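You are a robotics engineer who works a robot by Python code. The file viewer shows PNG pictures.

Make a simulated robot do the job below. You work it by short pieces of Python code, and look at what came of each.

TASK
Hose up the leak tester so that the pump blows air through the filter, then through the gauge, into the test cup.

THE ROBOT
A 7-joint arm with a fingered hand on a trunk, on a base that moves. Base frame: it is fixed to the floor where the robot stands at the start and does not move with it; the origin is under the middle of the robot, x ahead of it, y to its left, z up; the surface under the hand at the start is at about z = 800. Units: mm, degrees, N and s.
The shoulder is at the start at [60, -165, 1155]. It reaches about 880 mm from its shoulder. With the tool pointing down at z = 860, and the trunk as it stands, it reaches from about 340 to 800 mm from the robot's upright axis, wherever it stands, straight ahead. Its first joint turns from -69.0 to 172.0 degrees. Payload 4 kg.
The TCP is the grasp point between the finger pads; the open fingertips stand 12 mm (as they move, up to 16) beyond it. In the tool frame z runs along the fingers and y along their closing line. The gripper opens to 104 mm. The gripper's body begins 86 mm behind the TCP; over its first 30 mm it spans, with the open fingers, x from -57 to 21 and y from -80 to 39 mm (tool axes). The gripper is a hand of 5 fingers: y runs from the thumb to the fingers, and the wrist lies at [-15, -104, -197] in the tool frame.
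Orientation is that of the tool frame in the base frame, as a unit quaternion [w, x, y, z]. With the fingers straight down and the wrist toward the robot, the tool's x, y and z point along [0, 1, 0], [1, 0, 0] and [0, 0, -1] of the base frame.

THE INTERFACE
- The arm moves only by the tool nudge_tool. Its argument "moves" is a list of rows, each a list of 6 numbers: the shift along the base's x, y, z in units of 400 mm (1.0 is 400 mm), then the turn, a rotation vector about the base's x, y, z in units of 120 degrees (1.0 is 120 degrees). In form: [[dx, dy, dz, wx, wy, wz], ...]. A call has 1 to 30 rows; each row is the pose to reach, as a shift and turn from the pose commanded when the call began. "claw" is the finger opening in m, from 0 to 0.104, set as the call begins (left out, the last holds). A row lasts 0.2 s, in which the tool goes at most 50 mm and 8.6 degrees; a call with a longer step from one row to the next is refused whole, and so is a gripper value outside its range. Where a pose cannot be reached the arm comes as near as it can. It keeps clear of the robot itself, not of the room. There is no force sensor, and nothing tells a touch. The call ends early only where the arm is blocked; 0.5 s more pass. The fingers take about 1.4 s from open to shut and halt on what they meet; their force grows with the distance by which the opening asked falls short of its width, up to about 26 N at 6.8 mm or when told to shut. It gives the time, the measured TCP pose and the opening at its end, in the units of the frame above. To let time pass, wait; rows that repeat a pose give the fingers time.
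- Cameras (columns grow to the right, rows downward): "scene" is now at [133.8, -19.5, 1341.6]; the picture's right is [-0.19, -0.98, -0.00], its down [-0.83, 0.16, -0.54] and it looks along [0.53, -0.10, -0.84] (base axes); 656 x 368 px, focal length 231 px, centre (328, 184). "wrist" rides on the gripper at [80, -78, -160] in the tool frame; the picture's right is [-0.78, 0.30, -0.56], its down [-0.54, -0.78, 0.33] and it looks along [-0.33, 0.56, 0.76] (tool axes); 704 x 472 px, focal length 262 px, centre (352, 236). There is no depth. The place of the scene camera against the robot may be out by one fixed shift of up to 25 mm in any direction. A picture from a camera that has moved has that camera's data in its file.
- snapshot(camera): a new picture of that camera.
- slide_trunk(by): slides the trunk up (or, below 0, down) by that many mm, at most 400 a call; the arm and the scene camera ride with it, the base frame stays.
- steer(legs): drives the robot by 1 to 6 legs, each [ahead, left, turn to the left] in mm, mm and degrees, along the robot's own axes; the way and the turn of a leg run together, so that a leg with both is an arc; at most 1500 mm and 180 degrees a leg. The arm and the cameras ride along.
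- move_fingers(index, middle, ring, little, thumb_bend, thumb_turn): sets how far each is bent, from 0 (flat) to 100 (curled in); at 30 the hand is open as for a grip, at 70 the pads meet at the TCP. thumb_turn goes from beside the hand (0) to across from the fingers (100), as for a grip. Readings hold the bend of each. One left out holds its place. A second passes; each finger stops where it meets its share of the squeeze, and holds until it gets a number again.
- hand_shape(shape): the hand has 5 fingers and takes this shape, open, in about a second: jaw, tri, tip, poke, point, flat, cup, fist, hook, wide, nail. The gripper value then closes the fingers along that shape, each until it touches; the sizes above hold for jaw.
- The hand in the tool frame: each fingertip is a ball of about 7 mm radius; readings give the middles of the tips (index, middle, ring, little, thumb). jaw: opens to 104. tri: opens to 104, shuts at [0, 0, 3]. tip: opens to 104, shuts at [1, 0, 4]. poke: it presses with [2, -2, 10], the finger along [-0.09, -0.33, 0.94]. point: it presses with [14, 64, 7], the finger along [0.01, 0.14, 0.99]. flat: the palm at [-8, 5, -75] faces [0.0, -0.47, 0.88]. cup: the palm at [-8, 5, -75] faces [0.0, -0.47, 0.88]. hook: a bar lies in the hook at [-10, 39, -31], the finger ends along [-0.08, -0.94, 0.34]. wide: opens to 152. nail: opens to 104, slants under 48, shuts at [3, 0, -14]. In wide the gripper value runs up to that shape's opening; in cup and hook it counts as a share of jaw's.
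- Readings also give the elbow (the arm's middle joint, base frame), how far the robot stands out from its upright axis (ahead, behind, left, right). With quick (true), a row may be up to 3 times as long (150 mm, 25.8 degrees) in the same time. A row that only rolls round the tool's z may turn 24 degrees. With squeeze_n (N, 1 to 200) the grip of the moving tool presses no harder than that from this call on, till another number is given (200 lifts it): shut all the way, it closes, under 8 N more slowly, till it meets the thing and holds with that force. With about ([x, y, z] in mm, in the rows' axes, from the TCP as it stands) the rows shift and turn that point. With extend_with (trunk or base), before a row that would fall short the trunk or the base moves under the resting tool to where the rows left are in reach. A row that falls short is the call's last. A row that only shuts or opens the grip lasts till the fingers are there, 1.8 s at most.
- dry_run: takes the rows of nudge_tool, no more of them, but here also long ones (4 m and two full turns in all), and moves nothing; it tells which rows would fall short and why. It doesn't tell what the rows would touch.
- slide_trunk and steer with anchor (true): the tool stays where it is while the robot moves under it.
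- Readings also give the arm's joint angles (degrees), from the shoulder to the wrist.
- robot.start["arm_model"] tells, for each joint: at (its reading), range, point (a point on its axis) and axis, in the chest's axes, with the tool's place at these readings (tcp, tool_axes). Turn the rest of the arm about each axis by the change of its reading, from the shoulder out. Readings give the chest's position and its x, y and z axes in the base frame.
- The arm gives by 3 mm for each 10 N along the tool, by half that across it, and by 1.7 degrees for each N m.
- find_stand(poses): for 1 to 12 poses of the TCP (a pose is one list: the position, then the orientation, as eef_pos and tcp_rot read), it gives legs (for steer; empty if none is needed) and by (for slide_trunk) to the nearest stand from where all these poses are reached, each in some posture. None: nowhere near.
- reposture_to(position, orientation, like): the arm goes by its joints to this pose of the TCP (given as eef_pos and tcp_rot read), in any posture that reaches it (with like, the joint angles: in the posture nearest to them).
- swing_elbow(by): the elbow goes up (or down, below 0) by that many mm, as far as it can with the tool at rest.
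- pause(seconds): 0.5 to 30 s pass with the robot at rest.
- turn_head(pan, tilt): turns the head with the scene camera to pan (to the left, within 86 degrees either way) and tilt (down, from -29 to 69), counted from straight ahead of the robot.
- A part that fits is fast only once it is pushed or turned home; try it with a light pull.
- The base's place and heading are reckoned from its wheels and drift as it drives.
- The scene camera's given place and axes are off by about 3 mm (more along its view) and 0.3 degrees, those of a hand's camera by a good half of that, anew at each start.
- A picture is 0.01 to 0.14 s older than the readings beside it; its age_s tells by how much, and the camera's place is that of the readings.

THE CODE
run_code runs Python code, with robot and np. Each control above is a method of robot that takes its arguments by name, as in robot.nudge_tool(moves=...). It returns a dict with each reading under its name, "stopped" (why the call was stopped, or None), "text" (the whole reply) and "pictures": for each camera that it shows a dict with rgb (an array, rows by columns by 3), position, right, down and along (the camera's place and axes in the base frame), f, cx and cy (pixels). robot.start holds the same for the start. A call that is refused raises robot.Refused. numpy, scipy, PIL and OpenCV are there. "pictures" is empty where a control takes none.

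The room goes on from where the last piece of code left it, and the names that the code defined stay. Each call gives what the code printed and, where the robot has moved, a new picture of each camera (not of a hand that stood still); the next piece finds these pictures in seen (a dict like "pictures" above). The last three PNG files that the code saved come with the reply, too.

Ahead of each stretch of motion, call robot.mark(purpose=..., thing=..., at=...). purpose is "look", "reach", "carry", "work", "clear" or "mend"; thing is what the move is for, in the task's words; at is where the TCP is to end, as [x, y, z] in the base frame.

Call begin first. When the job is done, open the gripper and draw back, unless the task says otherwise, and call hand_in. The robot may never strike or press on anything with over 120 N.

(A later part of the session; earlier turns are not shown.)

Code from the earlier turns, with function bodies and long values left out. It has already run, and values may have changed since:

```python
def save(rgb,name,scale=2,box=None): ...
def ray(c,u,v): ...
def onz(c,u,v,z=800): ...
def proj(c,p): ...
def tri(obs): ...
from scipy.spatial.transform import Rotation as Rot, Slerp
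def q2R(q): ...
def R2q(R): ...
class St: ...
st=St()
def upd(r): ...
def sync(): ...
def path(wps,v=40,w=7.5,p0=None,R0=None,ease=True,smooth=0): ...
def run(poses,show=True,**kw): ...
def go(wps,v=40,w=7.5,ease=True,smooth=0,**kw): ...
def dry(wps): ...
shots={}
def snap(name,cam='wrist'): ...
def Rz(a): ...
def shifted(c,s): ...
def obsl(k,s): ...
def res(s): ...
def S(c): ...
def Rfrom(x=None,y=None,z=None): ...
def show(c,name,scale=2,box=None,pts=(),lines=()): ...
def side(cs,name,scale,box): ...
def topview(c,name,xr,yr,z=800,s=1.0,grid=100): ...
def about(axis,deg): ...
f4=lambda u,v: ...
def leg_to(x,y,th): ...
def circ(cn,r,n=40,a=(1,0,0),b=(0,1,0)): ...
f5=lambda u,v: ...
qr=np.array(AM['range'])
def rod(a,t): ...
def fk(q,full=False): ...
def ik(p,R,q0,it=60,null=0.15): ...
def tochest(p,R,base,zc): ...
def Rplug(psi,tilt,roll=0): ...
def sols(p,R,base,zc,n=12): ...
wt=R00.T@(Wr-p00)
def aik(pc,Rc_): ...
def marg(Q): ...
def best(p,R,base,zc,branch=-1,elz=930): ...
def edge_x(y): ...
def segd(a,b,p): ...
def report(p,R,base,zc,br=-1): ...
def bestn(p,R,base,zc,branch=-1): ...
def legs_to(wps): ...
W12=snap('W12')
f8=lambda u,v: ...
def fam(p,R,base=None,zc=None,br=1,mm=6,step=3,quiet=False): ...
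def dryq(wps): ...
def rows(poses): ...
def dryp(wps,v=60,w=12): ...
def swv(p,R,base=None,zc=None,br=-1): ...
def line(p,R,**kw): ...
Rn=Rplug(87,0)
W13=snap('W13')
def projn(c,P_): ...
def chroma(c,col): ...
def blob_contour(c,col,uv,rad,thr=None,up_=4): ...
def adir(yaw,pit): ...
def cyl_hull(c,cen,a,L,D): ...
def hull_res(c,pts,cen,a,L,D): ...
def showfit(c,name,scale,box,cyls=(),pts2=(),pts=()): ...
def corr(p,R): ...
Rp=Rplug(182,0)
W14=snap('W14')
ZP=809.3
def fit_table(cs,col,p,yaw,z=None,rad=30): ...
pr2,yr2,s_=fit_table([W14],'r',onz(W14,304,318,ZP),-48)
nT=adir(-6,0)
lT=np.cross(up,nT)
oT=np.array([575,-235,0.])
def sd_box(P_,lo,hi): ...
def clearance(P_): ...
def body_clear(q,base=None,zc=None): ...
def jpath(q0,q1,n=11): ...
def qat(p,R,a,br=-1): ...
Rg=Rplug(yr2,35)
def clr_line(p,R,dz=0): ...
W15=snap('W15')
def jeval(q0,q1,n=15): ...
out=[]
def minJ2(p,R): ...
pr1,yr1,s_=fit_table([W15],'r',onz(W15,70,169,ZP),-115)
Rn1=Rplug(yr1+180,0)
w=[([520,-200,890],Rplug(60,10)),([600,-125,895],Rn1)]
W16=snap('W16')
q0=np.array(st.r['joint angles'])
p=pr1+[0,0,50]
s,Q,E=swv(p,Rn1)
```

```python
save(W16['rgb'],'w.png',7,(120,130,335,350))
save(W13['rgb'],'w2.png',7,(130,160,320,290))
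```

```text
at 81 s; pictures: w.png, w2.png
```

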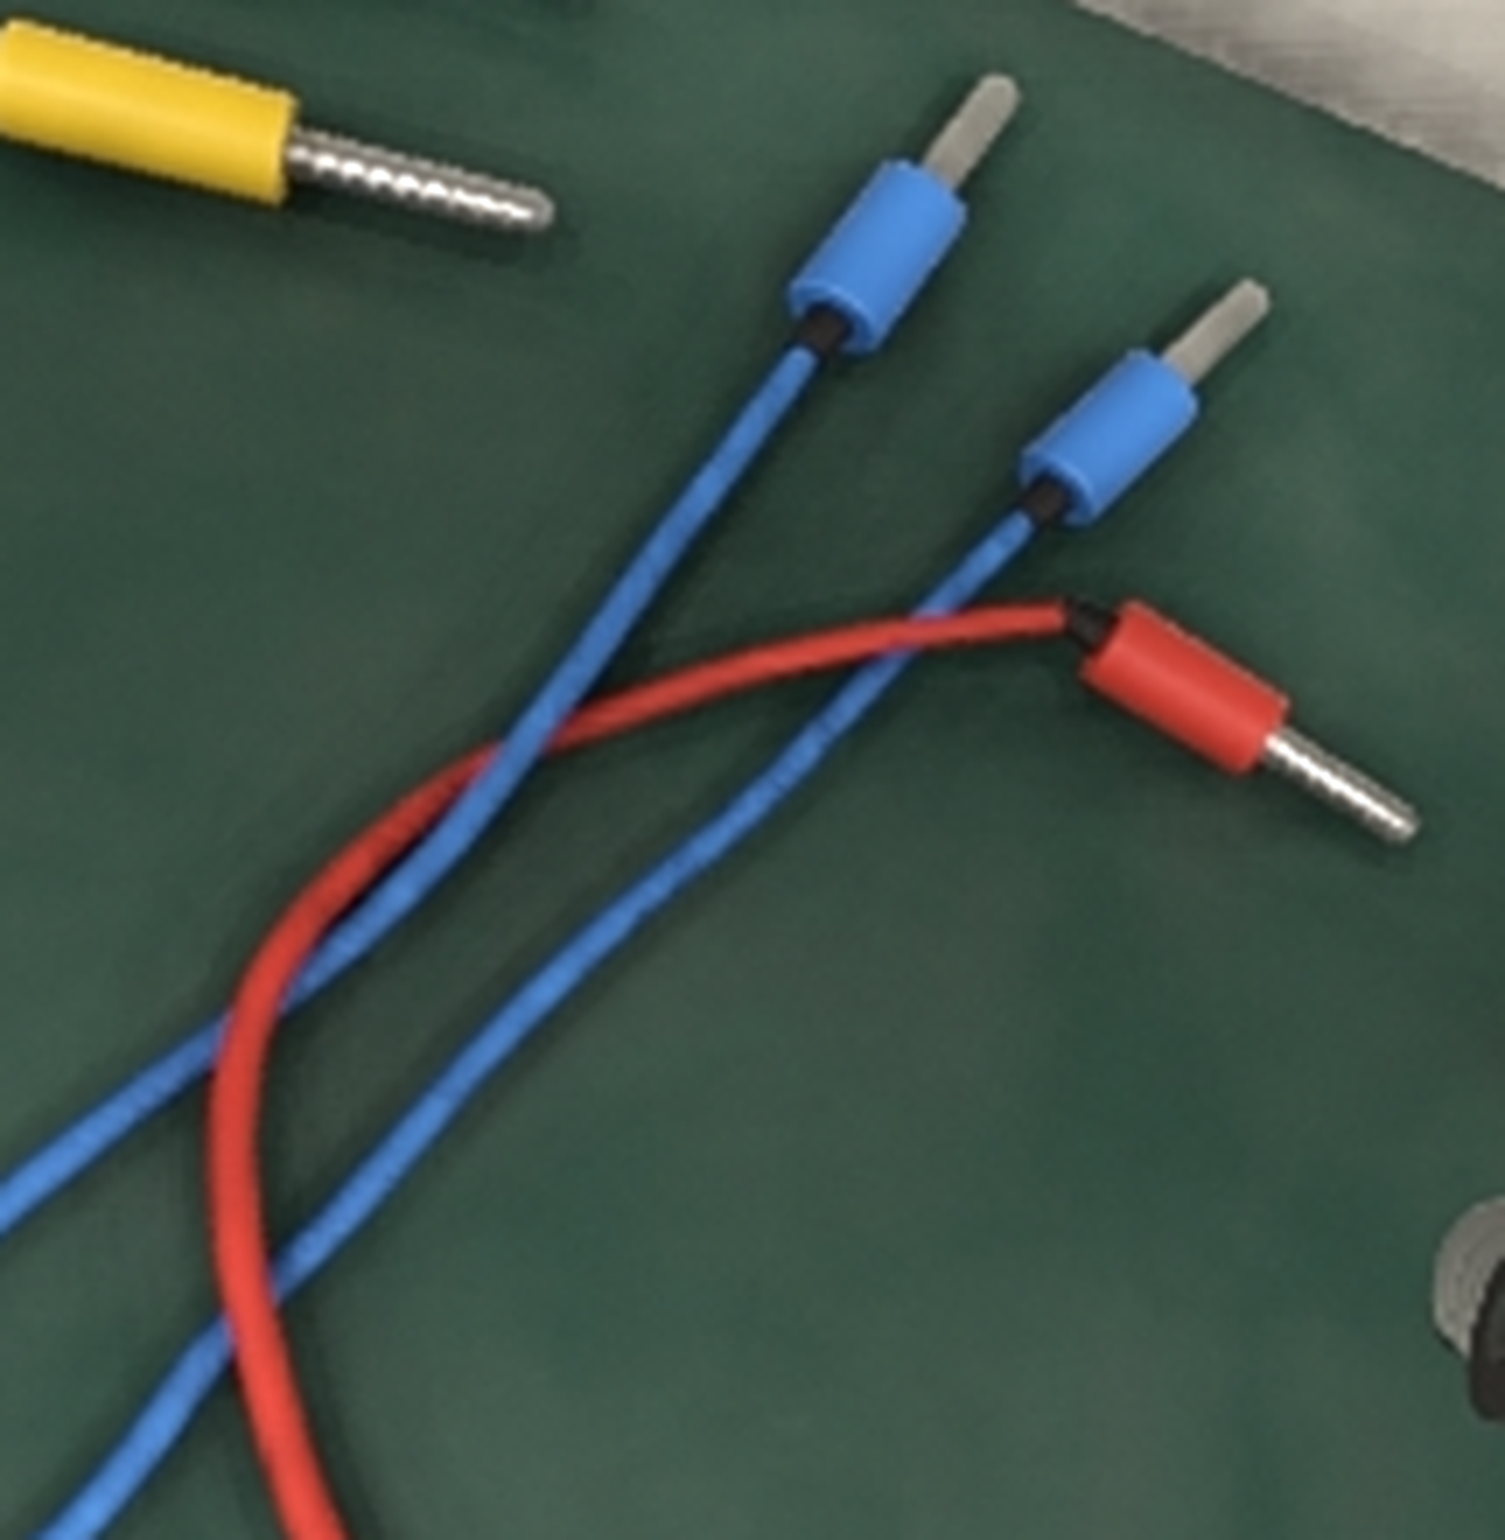

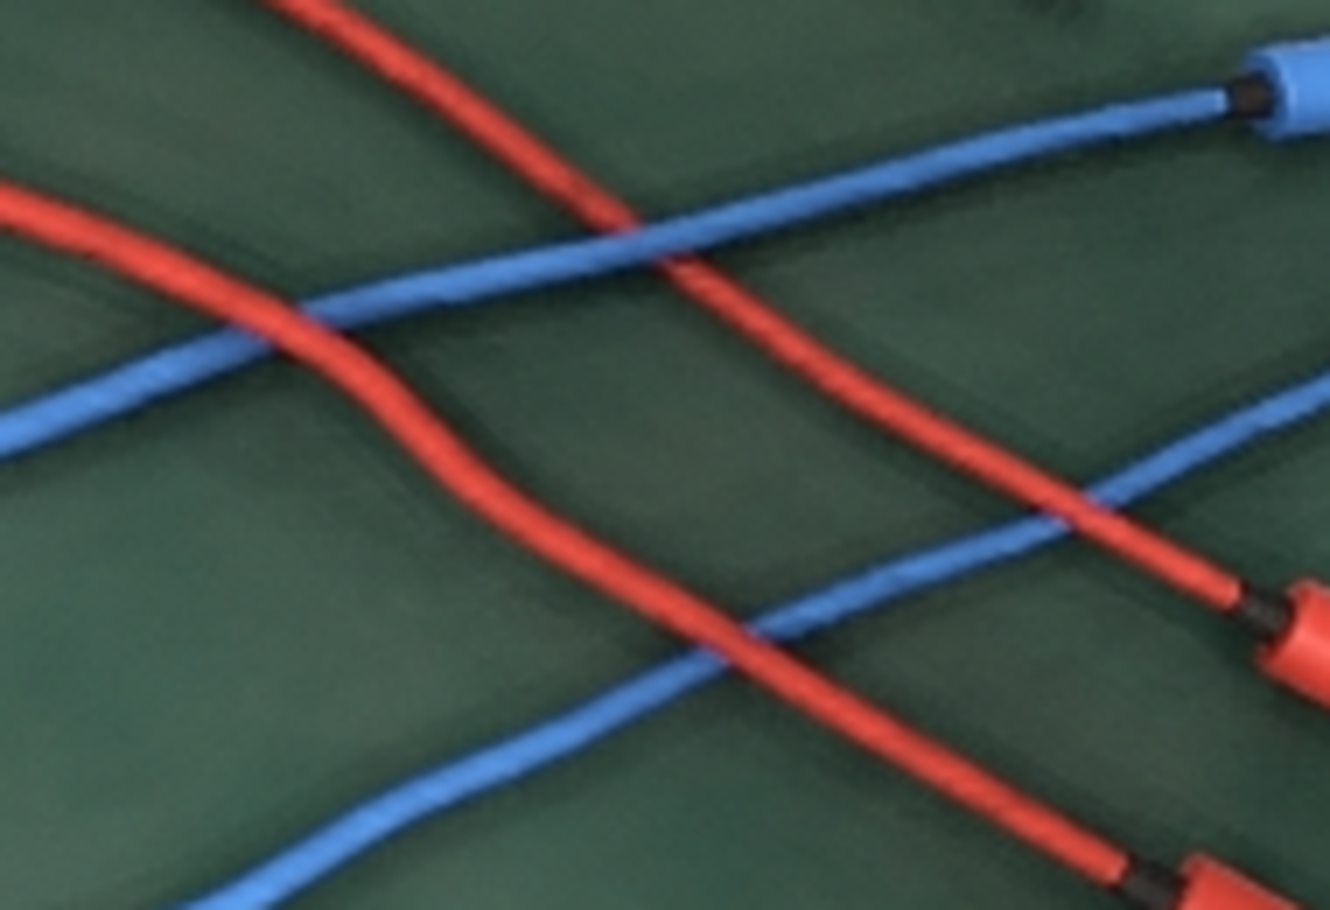

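```python
pr1,yr1,s_=fit_table([W16],'r',pr1,yr1);print(pr1,yr1,s_)
Rn1=Rplug(yr1+180,0)
def gpos(pc,R,along=0,z=813.2):
    g=np.array(pc,float)+1.5*R.apply([0,1,0]);g[2]=z;return g
g=gpos(pr1,Rn1)
r=go([(g+[-8,0,45],Rn1),(g+[0,0,16],Rn1)],v=35,smooth=0.7)
W17=snap('W17')
pr1b,yr1b,s_=fit_table([W17],'r',pr1,yr1);print(pr1b,yr1b,s_)
save(W17['rgb'],'w.png',6,(260,200,410,350))
```

```text
[ 677.48 -115.31  809.3 ] -115.73036955850397 0.2187764596996679
t 82.2 pos [ 680.1 -115.1  830. ] err [1.27 0.86 0.8 ] rot err [-0.19 -0.12  0.25] gap 27.3 stopped None q [46.4, 63.0, -68.4, 93.3, 30.8, -73.6, 95.6] elbow [399.3, -332.1, 1126.1]
[ 677.51 -116.13  809.3 ] -116.14359888379009 0.5101005662044383
at 82 s; pictures: scene, wrist, w.png
```

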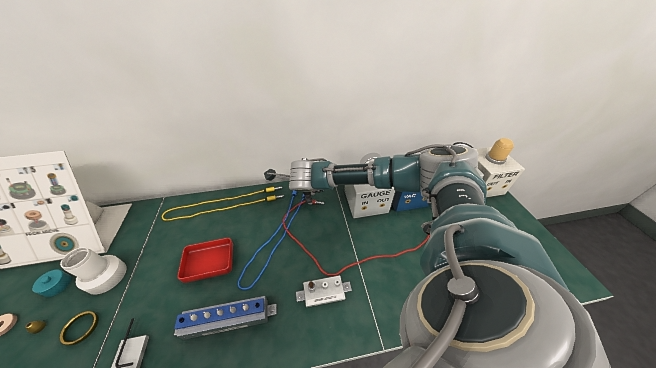

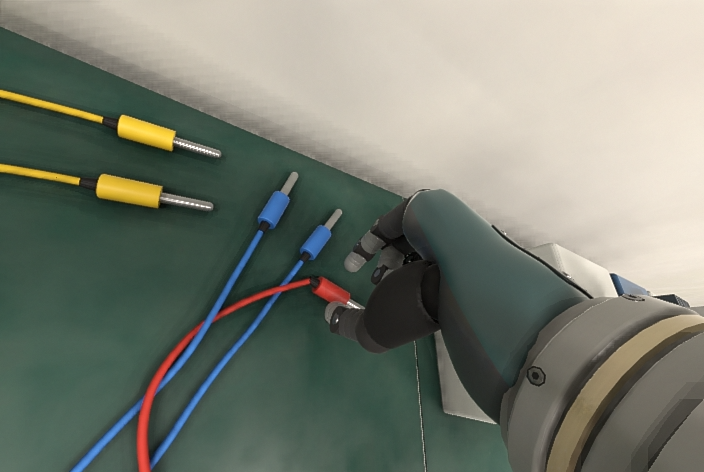

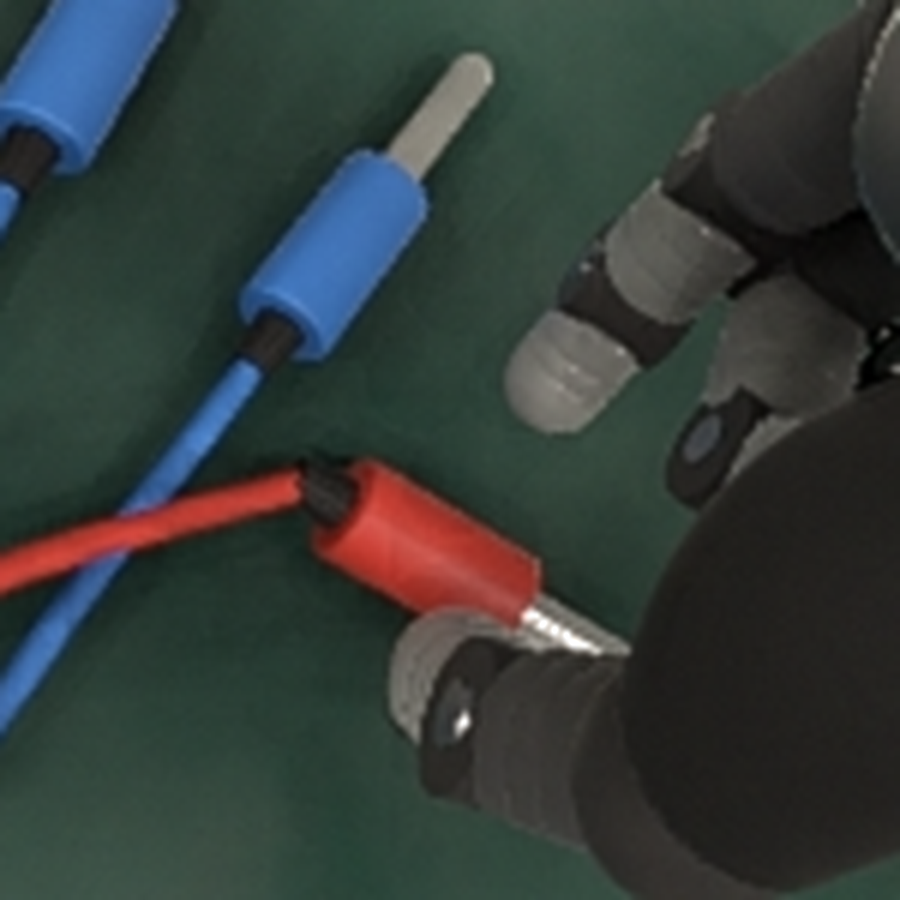

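```python
g=gpos(pr1b,Rn1)
r=go([corr(g,Rn1)],v=17)
r=run([(st.p,st.R)],claw=0.0,squeeze_n=20)
print(r['fingertips'][0],r['fingertips'][4])
We=snap('We');save(We['rgb'],'w.png',6,(280,230,410,350))
def emu(q0,poses,p0,R0,base=None,ch=None,W=np.ones(7),rest=None,k=0.0,sub=4,lam=0.3):
    base=base or tuple(st.r['robot x, y, heading']);ch=np.array(st.r['chest position'] if ch is None else ch);B=Rz(base[2])
    q=np.array(q0,float);out=[];pp0,RR0=p0,R0
    for p,R in poses:
        sl=Slerp([0,1],Rot.concatenate([RR0,R]))
        for s in range(1,sub+1):
            pt=B.inv().apply(pp0+(np.array(p)-pp0)*s/sub-ch);Rt=(B.inv()*sl([s/sub])[0]).as_matrix()
            for it in range(2):
                pp,Rm,ps,ax=fk(q,True)
                er=np.r_[pt-pp,200*Rot.from_matrix(Rt@Rm.T).as_rotvec()];J=np.r_[np.cross(ax,pp-ps).T,200*ax.T]*np.pi/180
                Ji=(W[:,None]*J.T)@np.linalg.inv((J*W)@J.T+lam**2*0.1*np.eye(6))
                dq=Ji@er
                if rest is not None and it==0: dq+=(np.eye(7)-Ji@J)@(k*(rest-q))
                q=np.clip(q+dq,qr[:,0],qr[:,1])
        pp0,RR0=np.array(p,float),R;out.append(q.copy())
    return np.array(out)
tests=[([14.0,64.3,-38.3,106.0,22.0,-63.9,76.6],[615.4,-106.2,812.4],Rn,[([610,-110,842],Rn),([510,-190,855],Rplug(120,0)),([460,-380,850],Rplug(172,0)),([465,-450,826],Rp)],[53.5,99.6,-112.1,67.2,-14.1,64.7,42.3]),
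([56.5,108.1,-104.3,76.4,-24.9,66.4,52.5],[460,-440,883.7],Rp,[([470,-370,878],Rplug(165,0)),([520,-260,878],Rplug(115,0)),([500,-320,875],Rplug(55,18))],[36.8,111.8,-93.9,125.6,0.0,-39.9,150.9]),
([36.8,111.8,-93.9,125.6,0.0,-39.9,150.9],[500,-320,876],Rplug(55,18),[([520,-200,890],Rplug(60,10)),([600,-125,895],Rn1)],[47.3,74.2,-68.2,116.1,34.2,-84.5,103.4]),
([67.4,57.9,-31.6,67.3,63.0,-111.1,2.1],[698.3,-176.7,1106.1],q2R([-0.155,0.527,0.812,-0.198]),[([629,-108,955],Rn),([614,-108,865],Rn)],[16.9,69.3,-36.5,112.1,28.2,-68.8,75.0])]
for q0_,p0_,R0_,w_,qe in tests:
    o=emu(q0_,path(w_,p0=np.array(p0_,float),R0=R0_,smooth=1),np.array(p0_,float),R0_);print(np.round(o[-1]),qe)
```

```text
t 82.7 pos [ 679.5 -119.6  812. ] err [ 1.91 -1.96 -0.4 ] rot err [-0.47  0.11 -0.01] gap 27.1 stopped None q [44.9, 61.9, -68.8, 91.5, 29.6, -72.1, 96.8] elbow [400.0, -328.6, 1121.4]
t 84.2 pos [ 679.3 -119.9  812.4] err [ 1.71 -2.26 -0.  ] rot err [-0.35 -0.08 -0.01] gap 8.1 stopped None q [44.9, 62.0, -68.8, 91.6, 29.5, -72.1, 96.9] elbow [400.0, -328.6, 1121.4]
[1.2, 10.2, 3.4] [-0.4, -12.3, 3.1]
[  63.   99. -121.   66.  -15.   65.   43.] [53.5, 99.6, -112.1, 67.2, -14.1, 64.7, 42.3]
[ 40. 111. -97. 125.  -1. -39. 151.] [36.8, 111.8, -93.9, 125.6, 0.0, -39.9, 150.9]
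[ 47.  75. -69. 116.  34. -83. 103.] [47.3, 74.2, -68.2, 116.1, 34.2, -84.5, 103.4]
[ 12.  68. -30. 112.  28. -69.  73.] [16.9, 69.3, -36.5, 112.1, 28.2, -68.8, 75.0]
at 84 s; pictures: scene, wrist, w.png
```

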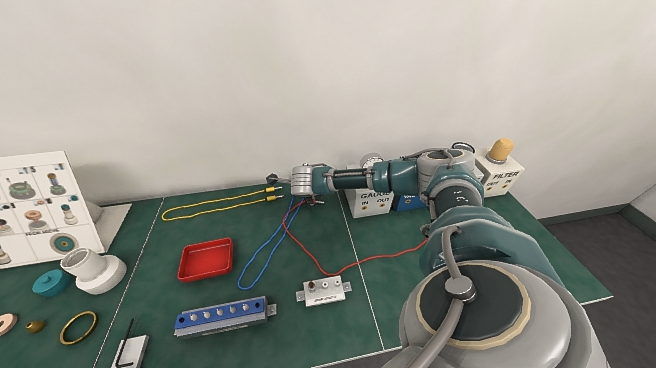

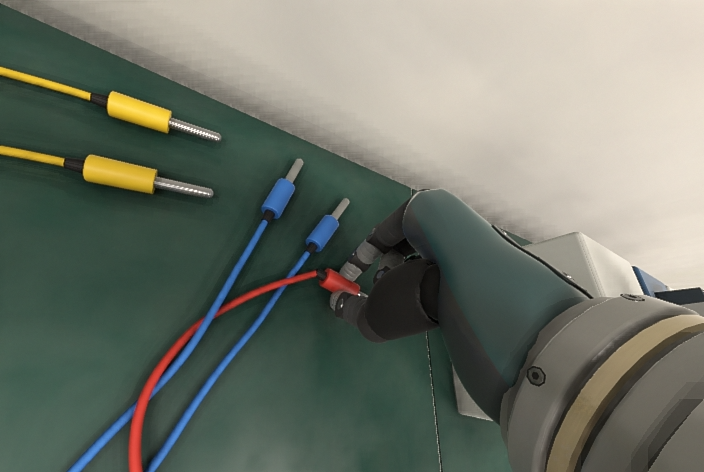

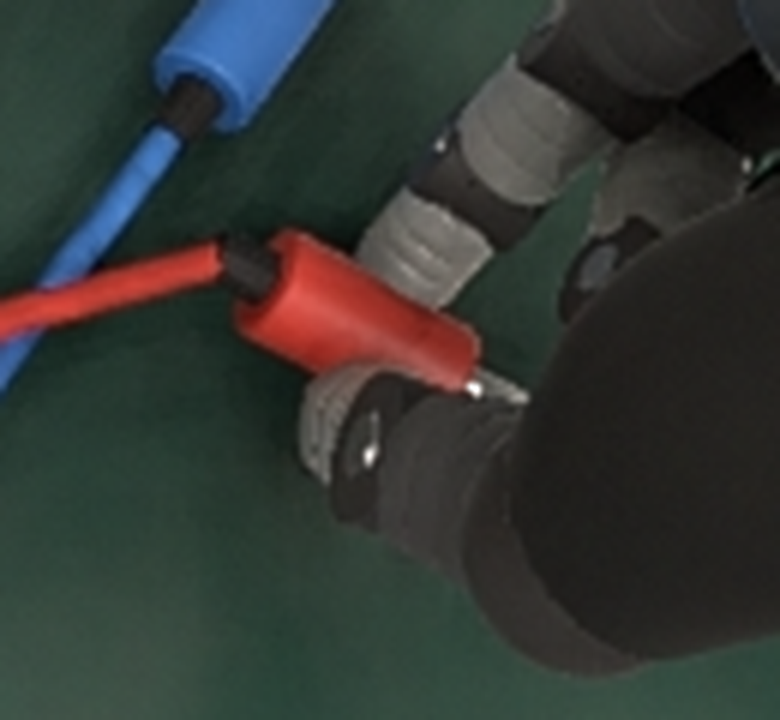

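```python
def sim(wps,q0=None,p0=None,R0=None,every=3,pr=True,**kw):
    q0=st.r['joint angles'] if q0 is None else q0;p0=st.p if p0 is None else p0;R0=st.R if R0 is None else R0
    ps=path(wps,p0=np.array(p0,float),R0=R0,smooth=1);o=emu(q0,ps,np.array(p0,float),R0,sub=2)
    mg=np.minimum(o-qr[:,0],qr[:,1]-o);cl=[body_clear(q) for q in o]
    arm=[]
    for q in o:
        pp,Rm,P_,ax=fk(q,True);B=Rz(st.r['robot x, y, heading'][2])
        Pw=B.apply([P_[3]+(P_[5]-P_[3])*t_ for t_ in np.linspace(0,1,6)])+st.r['chest position']
        arm.append((clearance(Pw)-np.array([58,55,45,42,45,52])[:,None]).min())
    k=np.unravel_index(mg.argmin(),mg.shape)
    if pr: print(len(ps),'rows; end',np.round(o[-1]).astype(int),'min margin',round(mg.min()),'joint',k[1]+1,'row',k[0]+1,'arm clear',round(min(arm)),'body',round(min(c[0] for c in cl)),[int(i) for i in min(cl,key=lambda c:c[0])[1]],'min|J6|',round(abs(o[:,5]).min()),'maxJ2',round(o[:,1].max()))
    return o[-1],ps[-1][0],ps[-1][1]
for sp in([545,-175],[590,-150],[560,-120]):
  for psi in(160,178):
    print(sp,psi)
    s1=sim([(st.p+[-8,0,28],st.R),([*sp,845],Rplug(psi,0)),([*sp,813],Rplug(psi,0))])
    s2=sim([([*sp,870],Rplug(psi,0)),([*sp,880],Rplug(90,5)),([*sp,870],Rplug(30,25))],*s1)
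```

```text
[545, -175] 160
16 rows; end [ 39  89 -81  98 129 -22 -69] min margin 35 joint 5 row 16 arm clear 15 body -9 [10, 0] min|J6| 17 maxJ2 92
21 rows; end [ 50  83 -91 128  19 -84 163] min margin 9 joint 7 row 21 arm clear 17 body -4 [10, 0] min|J6| 14 maxJ2 98
[545, -175] 178
18 rows; end [ 40  85 -79  91 134 -38 -87] min margin 30 joint 5 row 18 arm clear -18 body -18 [12, 1] min|J6| 19 maxJ2 89
23 rows; end [ 48  83 -89 128  19 -84 163] min margin 9 joint 7 row 23 arm clear -14 body -14 [12, 1] min|J6| 13 maxJ2 99
[590, -150] 160
16 rows; end [ 42  82 -77  91 122 -28 -61] min margin 41 joint 4 row 7 arm clear -27 body -27 [12, 1] min|J6| 22 maxJ2 85
21 rows; end [ 42  77 -76 120  22 -85 155] min margin 17 joint 7 row 21 arm clear -22 body -23 [12, 1] min|J6| 22 maxJ2 91
[590, -150] 178
18 rows; end [ 42  78 -74  83 128 -44 -82] min margin 36 joint 5 row 18 arm clear -49 body -49 [12, 1] min|J6| 23 maxJ2 84
23 rows; end [ 42  76 -75 120  22 -85 155] min margin 17 joint 7 row 23 arm clear -35 body -35 [12, 1] min|J6| 21 maxJ2 91
[560, -120] 160
16 rows; end [ 43  82 -80  99 110 -23 -48] min margin 38 joint 4 row 8 arm clear 12 body 0 [1, 2] min|J6| 22 maxJ2 85
21 rows; end [ 42  72 -76 124  20 -93 159] min margin 13 joint 7 row 21 arm clear 14 body 14 [12, 1] min|J6| 23 maxJ2 90
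[560, -120] 178
18 rows; end [ 43  79 -76  91 123 -38 -75] min margin 39 joint 4 row 7 arm clear -13 body -13 [12, 1] min|J6| 23 maxJ2 84
23 rows; end [ 41  72 -76 124  20 -93 158] min margin 14 joint 7 row 23 arm clear -10 body -10 [12, 1] min|J6| 22 maxJ2 91
at 84 s; pictures: none, as the robot has not moved
```

```python
sp=[500,-190];Rp=Rplug(158,0)
w=[(st.p+[-8,0,28],st.R),([560,-140,850],Rplug(105,0)),([*sp,840],Rp),([*sp,814],Rp)]
s1=sim(w)
s2=sim([([*sp,870],Rp),([520,-170,880],Rplug(90,5)),([520,-180,870],Rplug(40,22))],*s1)
robot.mark(purpose="carry",thing="red hose, other plug, turned toward the tester",at=[500,-190,813])
r=go(w,v=35,smooth=0.8)
print(r['fingertips'][0],r['fingertips'][4])
W18=snap('W18');S20=snap('S20','scene')
```

```text
15 rows; end [ 29  95 -78 106 138 -14 -76] min margin 26 joint 4 row 7 arm clear 62 body 1 [1, 2] min|J6| 7 maxJ2 98
19 rows; end [-62 147 -17 136 164  63  45] min margin 0 joint 5 row 10 arm clear 63 body 22 [1, 2] min|J6| 3 maxJ2 147
t 88.8 pos [ 500.9 -190.5  815.7] err [ 0.9 -0.5  1.7] rot err [0.27 0.18 0.1 ] gap 7.7 stopped None q [32.8, 94.3, -80.6, 106.5, 134.4, -14.9, -73.1] elbow [311.0, -436.9, 1248.1]
[2.1, 9.2, 4.1] [1.0, -12.3, 3.0]
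at 89 s; pictures: scene, wrist
```

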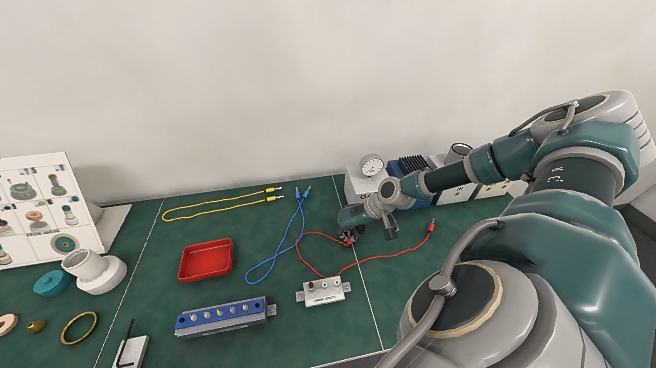

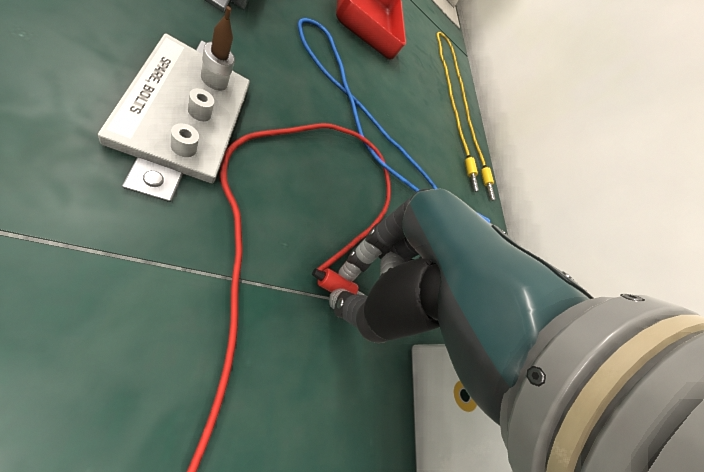

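```python
r=run([(st.p-[0,0,2.3],st.R)])
robot.mark(purpose="clear",thing="red hose, other plug",at=[500,-190,860])
p1=st.p.copy()
r=run([(p1+[0,0,1],st.R)]*2+path([(p1+[0,0,42],st.R)],p0=p1+[0,0,1],v=25),claw=0.026)
W19=snap('W19')
pr1,yr1,s_=fit_table([W19],'r',st.mp-[0,0,46],-22);print(pr1,yr1,s_)
for w in ([([560,-140,875],Rplug(120,0)),([570,-150,875],Rplug(80,8)),([540,-170,870],Rplug(45,20))],
          [([540,-130,875],Rplug(130,0)),([570,-130,875],Rplug(80,8)),([540,-170,870],Rplug(45,20))],
          [([520,-150,875],Rplug(130,0)),([560,-140,875],Rplug(90,8)),([550,-160,870],Rplug(55,18))]):
    sim(w)
```

```text
t 89.3 pos [ 501.2 -190.   812.2] err [1.2 0.  0.5] rot err [0.25 0.07 0.1 ] gap 7.7 stopped None q [32.8, 94.1, -80.8, 106.2, 134.9, -14.8, -73.7] elbow [312.2, -436.1, 1248.6]
t 90.8 pos [ 501.2 -191.3  854.5] err [ 1.2 -1.3  0.8] rot err [0.25 0.07 0.1 ] gap 28.7 stopped None q [32.5, 99.3, -76.3, 110.8, 129.8, -17.8, -66.1] elbow [297.6, -440.5, 1275.4]
[ 497.96 -189.61  809.3 ] -23.53875962360835 1.9109556911941947
17 rows; end [ 24  86 -65 128  17 -74 147] min margin 16 joint 4 row 17 arm clear 69 body 14 [8, 0] min|J6| 10 maxJ2 99
17 rows; end [ 22  86 -63 128  17 -74 146] min margin 16 joint 4 row 17 arm clear 70 body 24 [8, 0] min|J6| 11 maxJ2 99
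16 rows; end [ 35  87 -75 126  17 -67 137] min margin 18 joint 4 row 16 arm clear 73 body 18 [8, 0] min|J6| 9 maxJ2 100
at 91 s; pictures: scene, wrist
```

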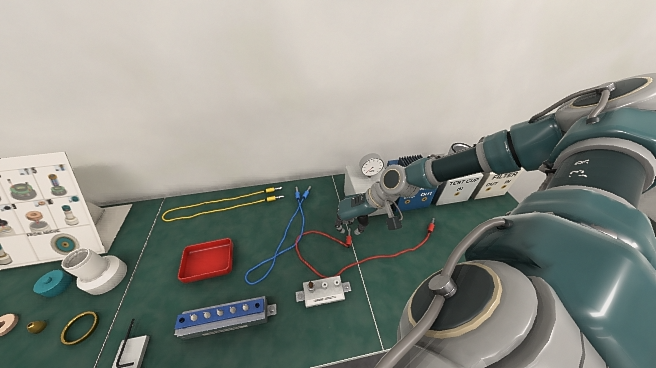

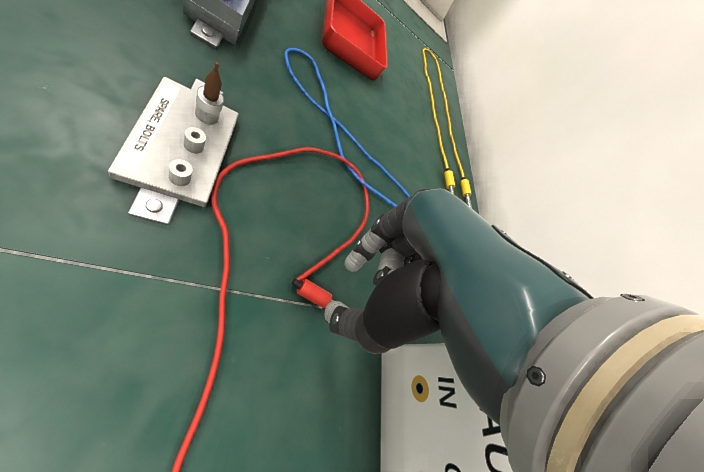

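```python
wA=[([545,-135,875],Rplug(130,0)),([575,-140,875],Rplug(75,10))]
sA=sim(wA)
s,Q,E=swv(sA[1],sA[2])
Rg1=Rplug(-23.5,35)
for a in(0,15,30,45):
    i=np.abs(s-a).argmin();print('swivel',a,np.round(Q[i]),np.round(E[i]))
    s2=sim([([510,-185,865],Rplug(10,28)),(pr1+[0,0,40],Rg1),(pr1,Rg1)],Q[i],sA[1],sA[2])
    s3=sim([(pr1+[0,0,30],Rg1),([525,-262,844],Rplug(-6,35,15)),([562,-266,844],Rplug(-6,35,15))],*s2)
    s4=sim([([500,-270,880],Rplug(-6,35,15)),(pr2+[0,0,50],Rg),(pr2,Rg)],*s3)
    s5=sim([(pr2+[0,0,30],Rg),([470,-690,844],Rplug(-6,35,15)),([515,-700,844],Rplug(-6,35,15))],*s4)
```

```text
13 rows; end [ 28  86 -61 121  25 -58 108] min margin 23 joint 4 row 11 arm clear 70 body 22 [8, 0] min|J6| 11 maxJ2 99
swivel 0 [  3.   1.  33. 121.   1. -86.  14.] [ 180. -134.  906.]
16 rows; end [  1 -23  30 111 -67 -82 119] min margin 0 joint 2 row 8 arm clear 30 body -21 [10, 4] min|J6| 70 maxJ2 -1
6 rows; end [  2  -7  44 118 -25 -81  92] min margin 0 joint 2 row 1 arm clear 45 body -7 [10, 4] min|J6| 80 maxJ2 -7
10 rows; end [  3   0  58 102 -48 -84 115] min margin 13 joint 2 row 3 arm clear 44 body -3 [1, 2] min|J6| 83 maxJ2 0
9 rows; end [-17  39  81  60  24 -58  61] min margin 24 joint 2 row 1 arm clear 49 body 0 [1, 0] min|J6| 58 maxJ2 39
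swivel 15 [ -5.  14.  25. 121.   8. -84.  30.] [ 180. -220.  917.]
16 rows; end [  1 -23  30 111 -67 -82 119] min margin 0 joint 2 row 12 arm clear 30 body -21 [10, 4] min|J6| 78 maxJ2 13
6 rows; end [  2  -7  44 118 -25 -81  92] min margin 0 joint 2 row 1 arm clear 45 body -7 [10, 4] min|J6| 80 maxJ2 -7
10 rows; end [  3   0  58 102 -48 -84 115] min margin 13 joint 2 row 3 arm clear 44 body -3 [1, 2] min|J6| 83 maxJ2 0
9 rows; end [-17  39  81  60  24 -58  61] min margin 24 joint 2 row 1 arm clear 49 body 0 [1, 0] min|J6| 58 maxJ2 39
swivel 30 [ -9.  24.  20. 121.  12. -82.  41.] [ 187. -274.  937.]
16 rows; end [ -2 -17  23 111 -62 -89 122] min margin 6 joint 2 row 15 arm clear 28 body -21 [10, 4] min|J6| 83 maxJ2 22
6 rows; end [ -3  -2  39 118 -22 -83  98] min margin 6 joint 2 row 1 arm clear 43 body -7 [10, 4] min|J6| 83 maxJ2 -2
10 rows; end [ -2   3  53 102 -44 -88 120] min margin 14 joint 4 row 3 arm clear 59 body -3 [1, 2] min|J6| 85 maxJ2 3
9 rows; end [-21  40  78  60  28 -57  65] min margin 24 joint 6 row 1 arm clear 60 body 0 [1, 0] min|J6| 57 maxJ2 40
swivel 45 [-14.  38.  13. 121.  18. -78.  57.] [ 209. -343.  984.]
16 rows; end [  -7   -3   12  111  -52 -101  131] min margin 10 joint 6 row 14 arm clear 26 body -21 [10, 4] min|J6| 79 maxJ2 36
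6 rows; end [-10   9  31 118 -15 -88 112] min margin 11 joint 6 row 1 arm clear 41 body -7 [10, 4] min|J6| 88 maxJ2 9
10 rows; end [-11  11  44 102 -34 -96 130] min margin 12 joint 6 row 8 arm clear 66 body -3 [1, 2] min|J6| 90 maxJ2 12
9 rows; end [-30  42  70  60  37 -52  73] min margin 16 joint 6 row 1 arm clear 73 body 0 [1, 0] min|J6| 52 maxJ2 42
at 91 s; pictures: none, as the robot has not moved
```

```python
print('jet tip',tri([(W18,228,6),(W19,217,62),(W12,39,303)]))
print('post',tri([(W18,184,132),(W19,180,167),(W12,90,335)]))
print('block corner',tri([(W18,214,181),(W19,204,205),(W12,117,329)]))
print('dosing',onz(S(S20),266,298,850),onz(S(S20),178,315,850))
save(W15['rgb'],'w.png',4,(180,20,500,270))
save(W15['rgb'],'w2.png',6,(470,130,704,260))
```

```text
jet tip (array([389.87, -47.85, 863.13]), [array([2.5, 4.9]), array([0.7, 1.1]), array([-3.7,  1. ])])
post (array([ 382.9 , -115.4 ,  825.71]), [array([1.5, 2.2]), array([-0.2, -0.4]), array([-1. ,  0.3])])
block corner (array([ 402.82, -130.22,  807.46]), [array([-0.4,  0.7]), array([ 0.1, -0.9]), array([0.2, 0.1])])
dosing [382.23  59.71 850.  ] [399.94 253.6  850.  ]
at 91 s; pictures: w.png, w2.png
```

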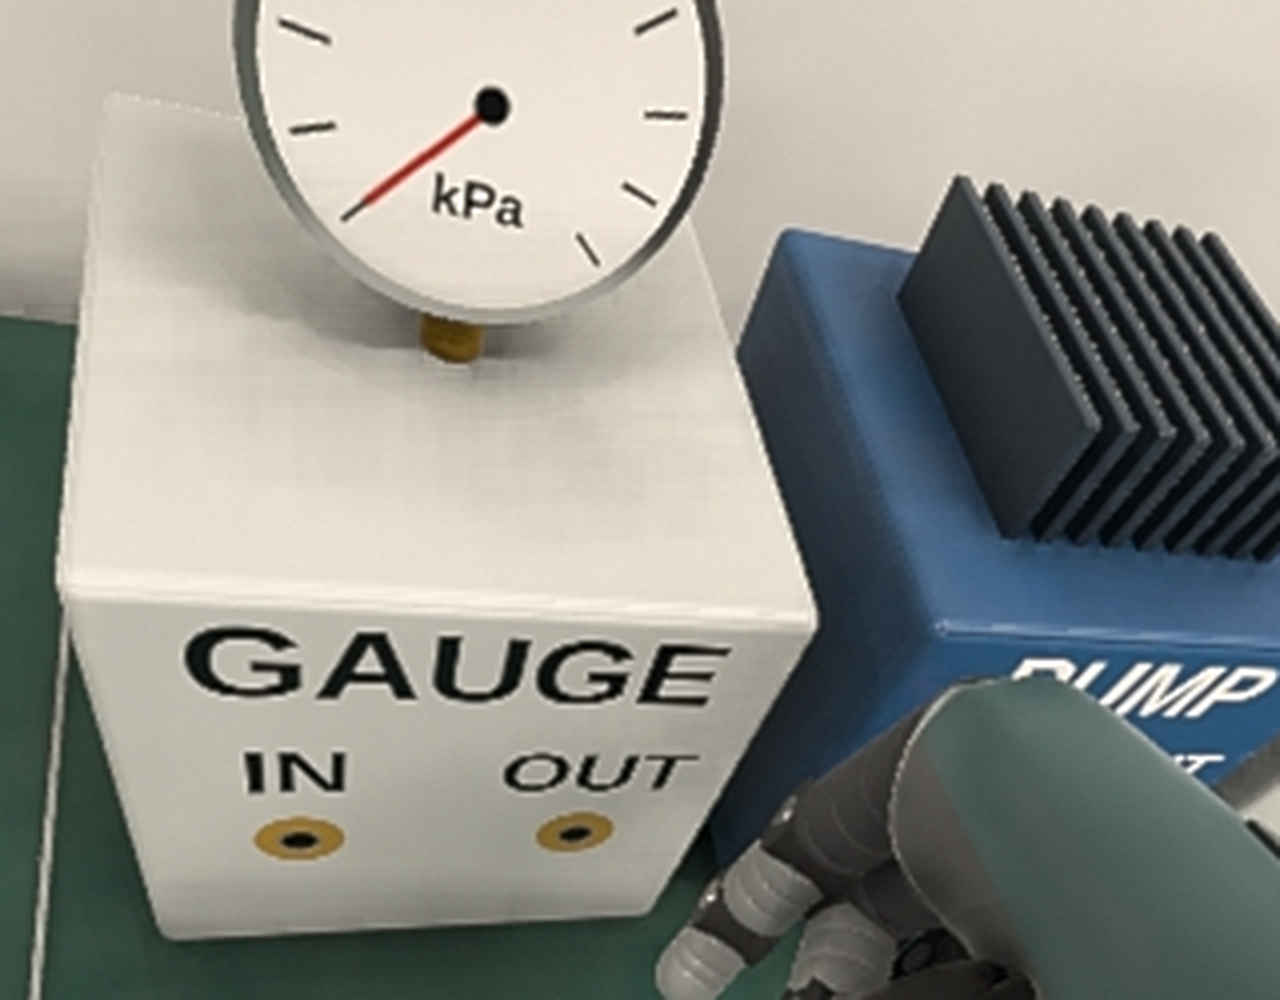

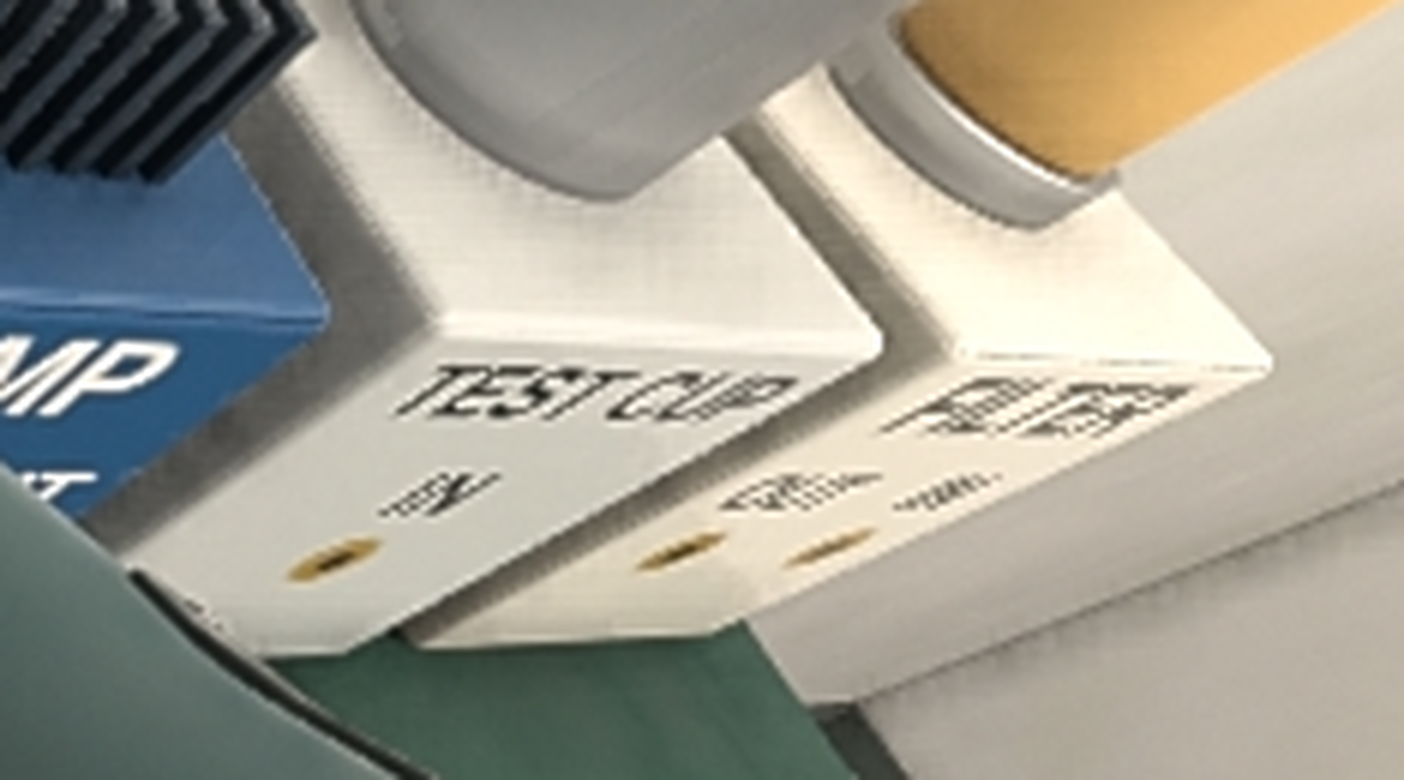

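```python
def clearance(P_):
    L=np.c_[(P_-oT)@nT,(P_-oT)@lT,P_[:,2]]
    return np.stack([sd_box(L,[0,-580,700],[130,5,926]),sd_box(L,[22,-560,700],[105,-25,1012]),sd_box(L,[-356,-600,760],[230,2500,801]),222-L[:,0],
        sd_box(P_,[345,-155,700],[410,-5,830]),sd_box(P_,[375,-62,700],[402,-35,870]),sd_box(P_,[350,45,700],[425,285,880])],1)
robot.mark(purpose="reach",thing="red hose, other plug",at=list(map(float,pr1)))
r=go(wA,w=8.2,smooth=1)
W20=snap('W20')
s,Q,E=swv(st.mp,st.mR);i=np.abs(s-36).argmin();print(np.round(Q[i]),E[i])
```

```text
t 94.4 pos [ 575.1 -141.4  875.5] err [ 0.1 -1.4  0.5] rot err [-0.18  0.02  0.07] gap 28.7 stopped None q [25.1, 85.8, -56.4, 121.9, 26.2, -59.9, 106.7] elbow [331.7, -419.7, 1204.1]
[-10.  29.  18. 121.  14. -82.  46.] [ 195.7  -298.5   945.72]
at 94 s; pictures: scene, wrist
```

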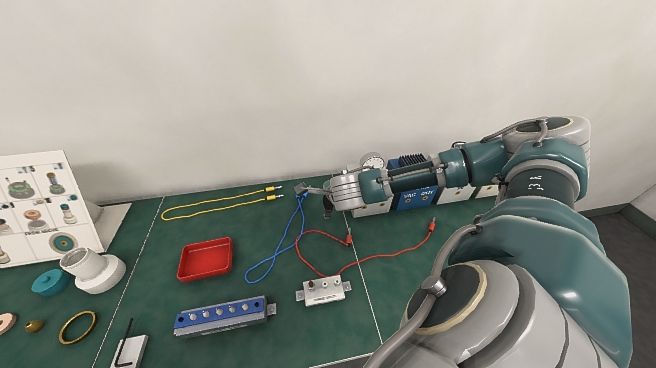

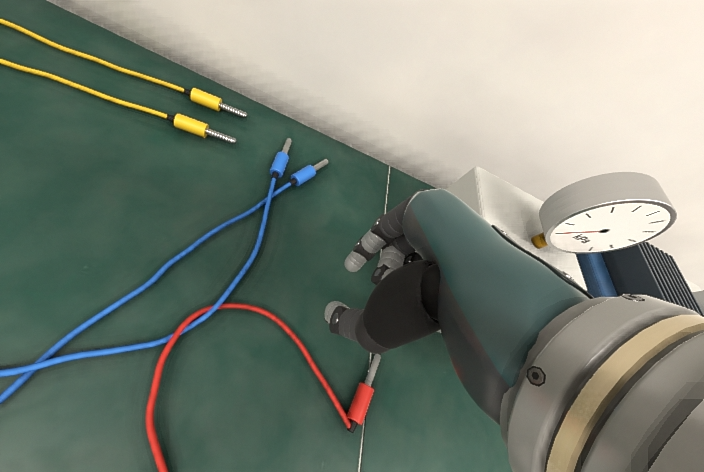

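```python
r=robot.swing_elbow(by=-250);upd(r);print(r['t'],r['eef_pos'],r['joint angles'],r['elbow'],r['stopped'])
Rg1=Rplug(-23.5,35)
wB=[([515,-180,868],Rplug(15,28)),(pr1+[0,0,40],Rg1)]
s2=sim(wB+[(pr1+[0,0,4],Rg1)])
print(dryp(wB+[(pr1,Rg1),(pr1+[0,0,30],Rg1),([525,-262,844],Rplug(-6,35,15)),([562,-266,844],Rplug(-6,35,15))]))
```

```text
97.1 [575.3, -140.2, 875.3] [-10.5, 30.6, 16.2, 121.3, 14.4, -81.9, 47.8] [203.5, -309.2, 951.4] None
16 rows; end [ -4 -11  18 112 -58 -95 125] min margin 12 joint 2 row 16 arm clear 40 body 1 [1, 2] min|J6| 82 maxJ2 29
13 rows: every row is in reach
at 97 s; pictures: scene, wrist
```

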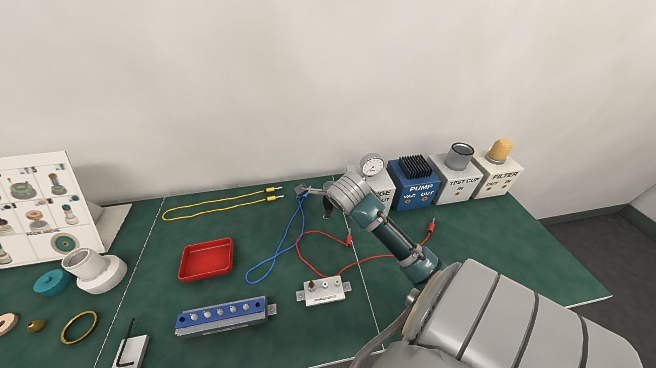

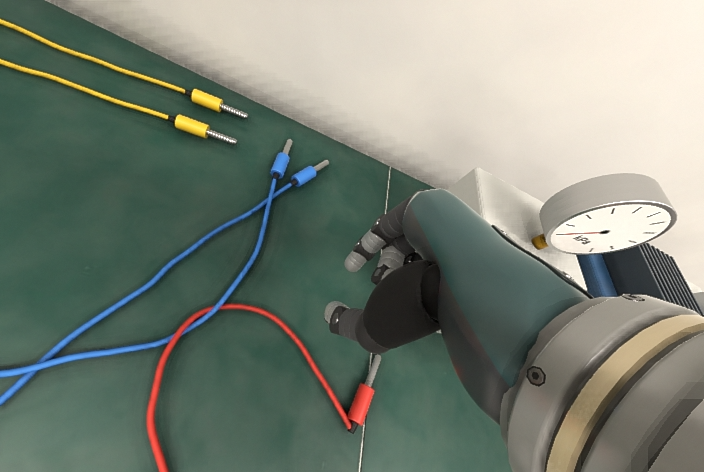

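```python
W21=snap('W21')
r=go(wB[:1],w=8.2)
W22=snap('W22')
r=go(wB[1:],w=8.2)
W23=snap('W23');S21=snap('S21','scene')
side([W22,W23],'w.png',1.5,(100,0,600,472))
```

```text
t 99.3 pos [ 516.1 -181.4  868.3] err [ 1.1 -1.4  0.3] rot err [-0.34  0.3  -0.04] gap 28.7 stopped None q [-16.0, 11.9, 11.9, 129.9, -26.3, -95.4, 100.1] elbow [119.3, -236.0, 915.5]
t 100.9 pos [ 499.2 -191.8  848.7] err [ 1.24 -2.19 -0.6 ] rot err [-0.2   0.21 -0.29] gap 28.7 stopped None q [-5.1, 1.2, 8.8, 117.2, -50.9, -110.1, 126.5] elbow [141.9, -152.9, 901.3]
at 101 s; pictures: scene, wrist, w.png
```

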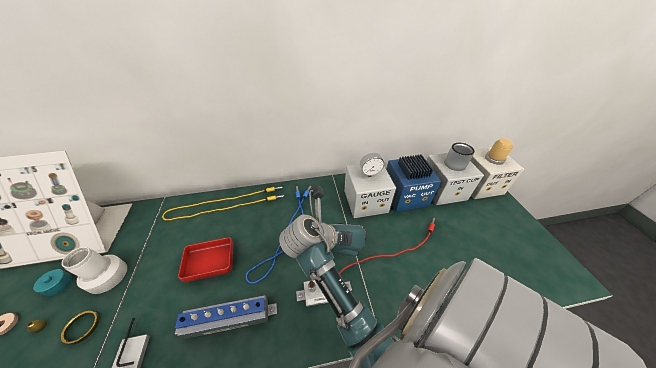

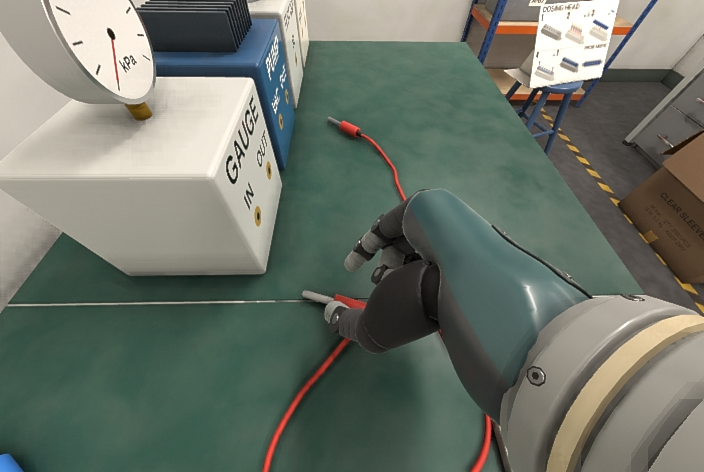

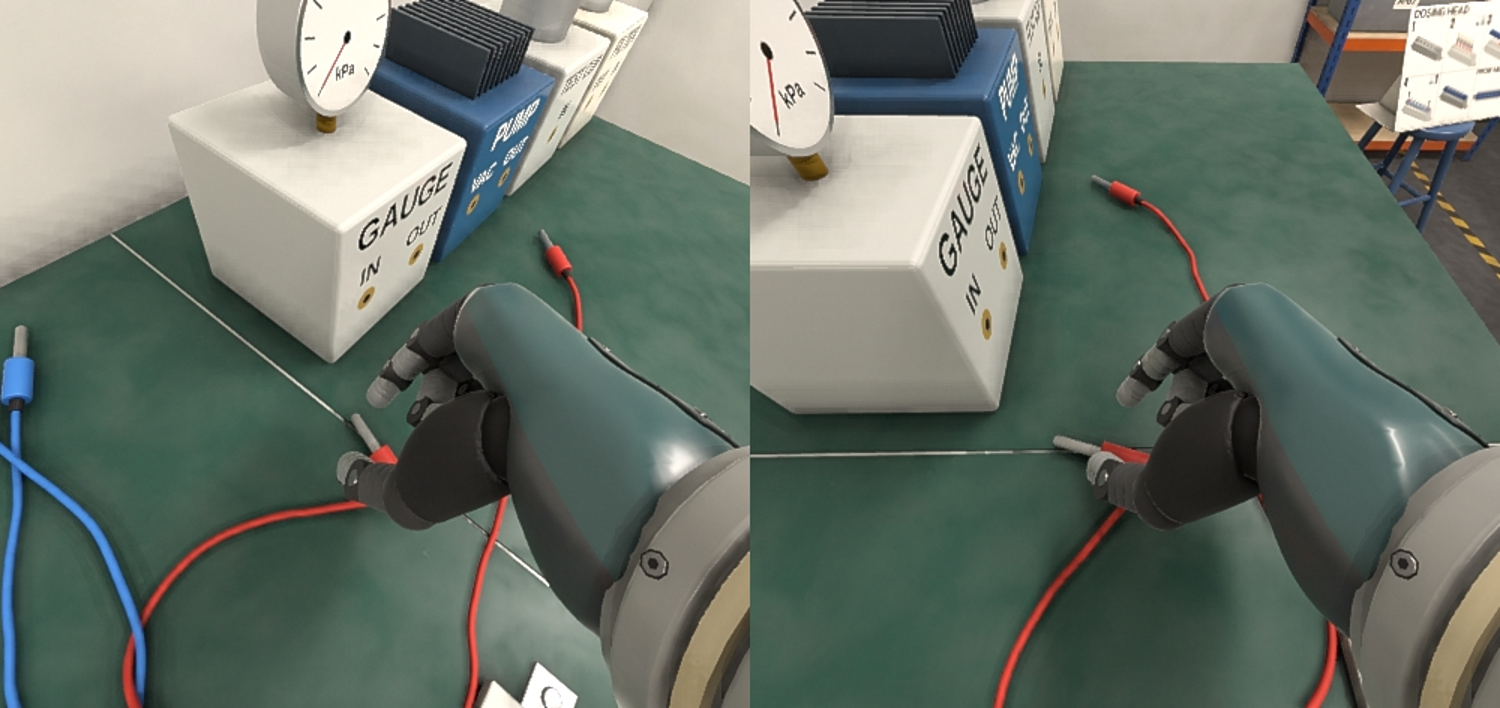

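```python
def camR(c): return Rot.from_matrix(np.array([c['right'],c['down'],c['along']]).T)
for n in('W12','W13','W14','W15','W16','W18','W20','W22','W23'):
    c=shots[n];print(n,c['tR'].inv().apply(c['position']-c['tp']),np.degrees((c['tR'].inv()*camR(c)).as_rotvec()))
def chroma(c,col):
    im=np.asarray(c['rgb']).astype(float);R_,G_,B_=im[...,0],im[...,1],im[...,2]
    return {'r':R_-G_,'b':B_-(R_+G_)/2,'y':(R_+G_)/2-B_,'g':R_-B_}[col]
g0={'gI':tri([(W15,254.7,229.7),(W23,257.5,215.8),(W22,344,198.5),(W19,420,388)]),'gO':tri([(W15,323.5,228.2),(W23,269,169.5),(W22,377.5,169)]),
'pV':tri([(W23,281,121.5),(W22,415.5,136),(shots['Wd'],*proj(shots['Wd'],[556,-415,845]))][:2]),'pO':tri([(W14,395,374),(shots['Wd'],445,363),(W22,436.5,120.5)]),
'cI':tri([(W15,525.7,223.3),(S(S21),457,195.5)]),'fO':tri([(W15,583.5,222),(S(S21),488.5,190)]),'fI':tri([(W15,608.5,221.3),(S(S21),504.5,187)])}
for k,v in g0.items(): print(k,v)
```

```text
W12 [  79.98  -77.32 -161.71] [-38.64  38.1  143.57]
W13 [  79.75  -77.12 -160.59] [-38.38  38.35 143.72]
W14 [  79.35  -76.77 -159.24] [-38.65  38.46 143.59]
W15 [  79.99  -78.74 -159.24] [-38.78  38.39 143.5 ]
W16 [  81.26  -77.28 -161.2 ] [-38.73  38.45 143.56]
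W18 [  82.21  -76.22 -159.86] [-38.86  38.31 143.61]
W20 [  80.96  -77.38 -159.76] [-38.77  38.57 143.62]
W22 [  79.5   -78.3  -161.94] [-38.57  38.36 143.7 ]
W23 [  81.12  -78.9  -161.14] [-38.81  38.38 143.76]
gI (array([ 569.14, -263.49,  851.05]), [array([-1.7, -1.6]), array([ 0.6, -0.8]), array([-0.4,  0.3]), array([-1.4,  1.4])])
gO (array([ 563.41, -323.83,  850.25]), [array([ 0.2, -1. ]), array([ 0.5, -0.3]), array([-0.1,  0.8])])
pV (array([ 559.13, -431.25,  837.5 ]), [array([-0.3, -0.3]), array([0.1, 0.3])])
pO (array([ 549.31, -469.72,  849.97]), [array([-2.4, -0.6]), array([-0.3, -1.1]), array([-0.6, -1.6])])
cI (array([ 536.55, -584.  ,  849.66]), [array([-0.5,  1.4]), array([ 0. , -0.6])])
fO (array([ 526.96, -702.68,  849.71]), [array([-0.1,  0.3]), array([-0. , -0.1])])
fI (array([ 522.69, -766.07,  849.23]), [array([ 0.1, -0.4]), array([0. , 0.2])])
at 101 s; pictures: none, as the robot has not moved
```

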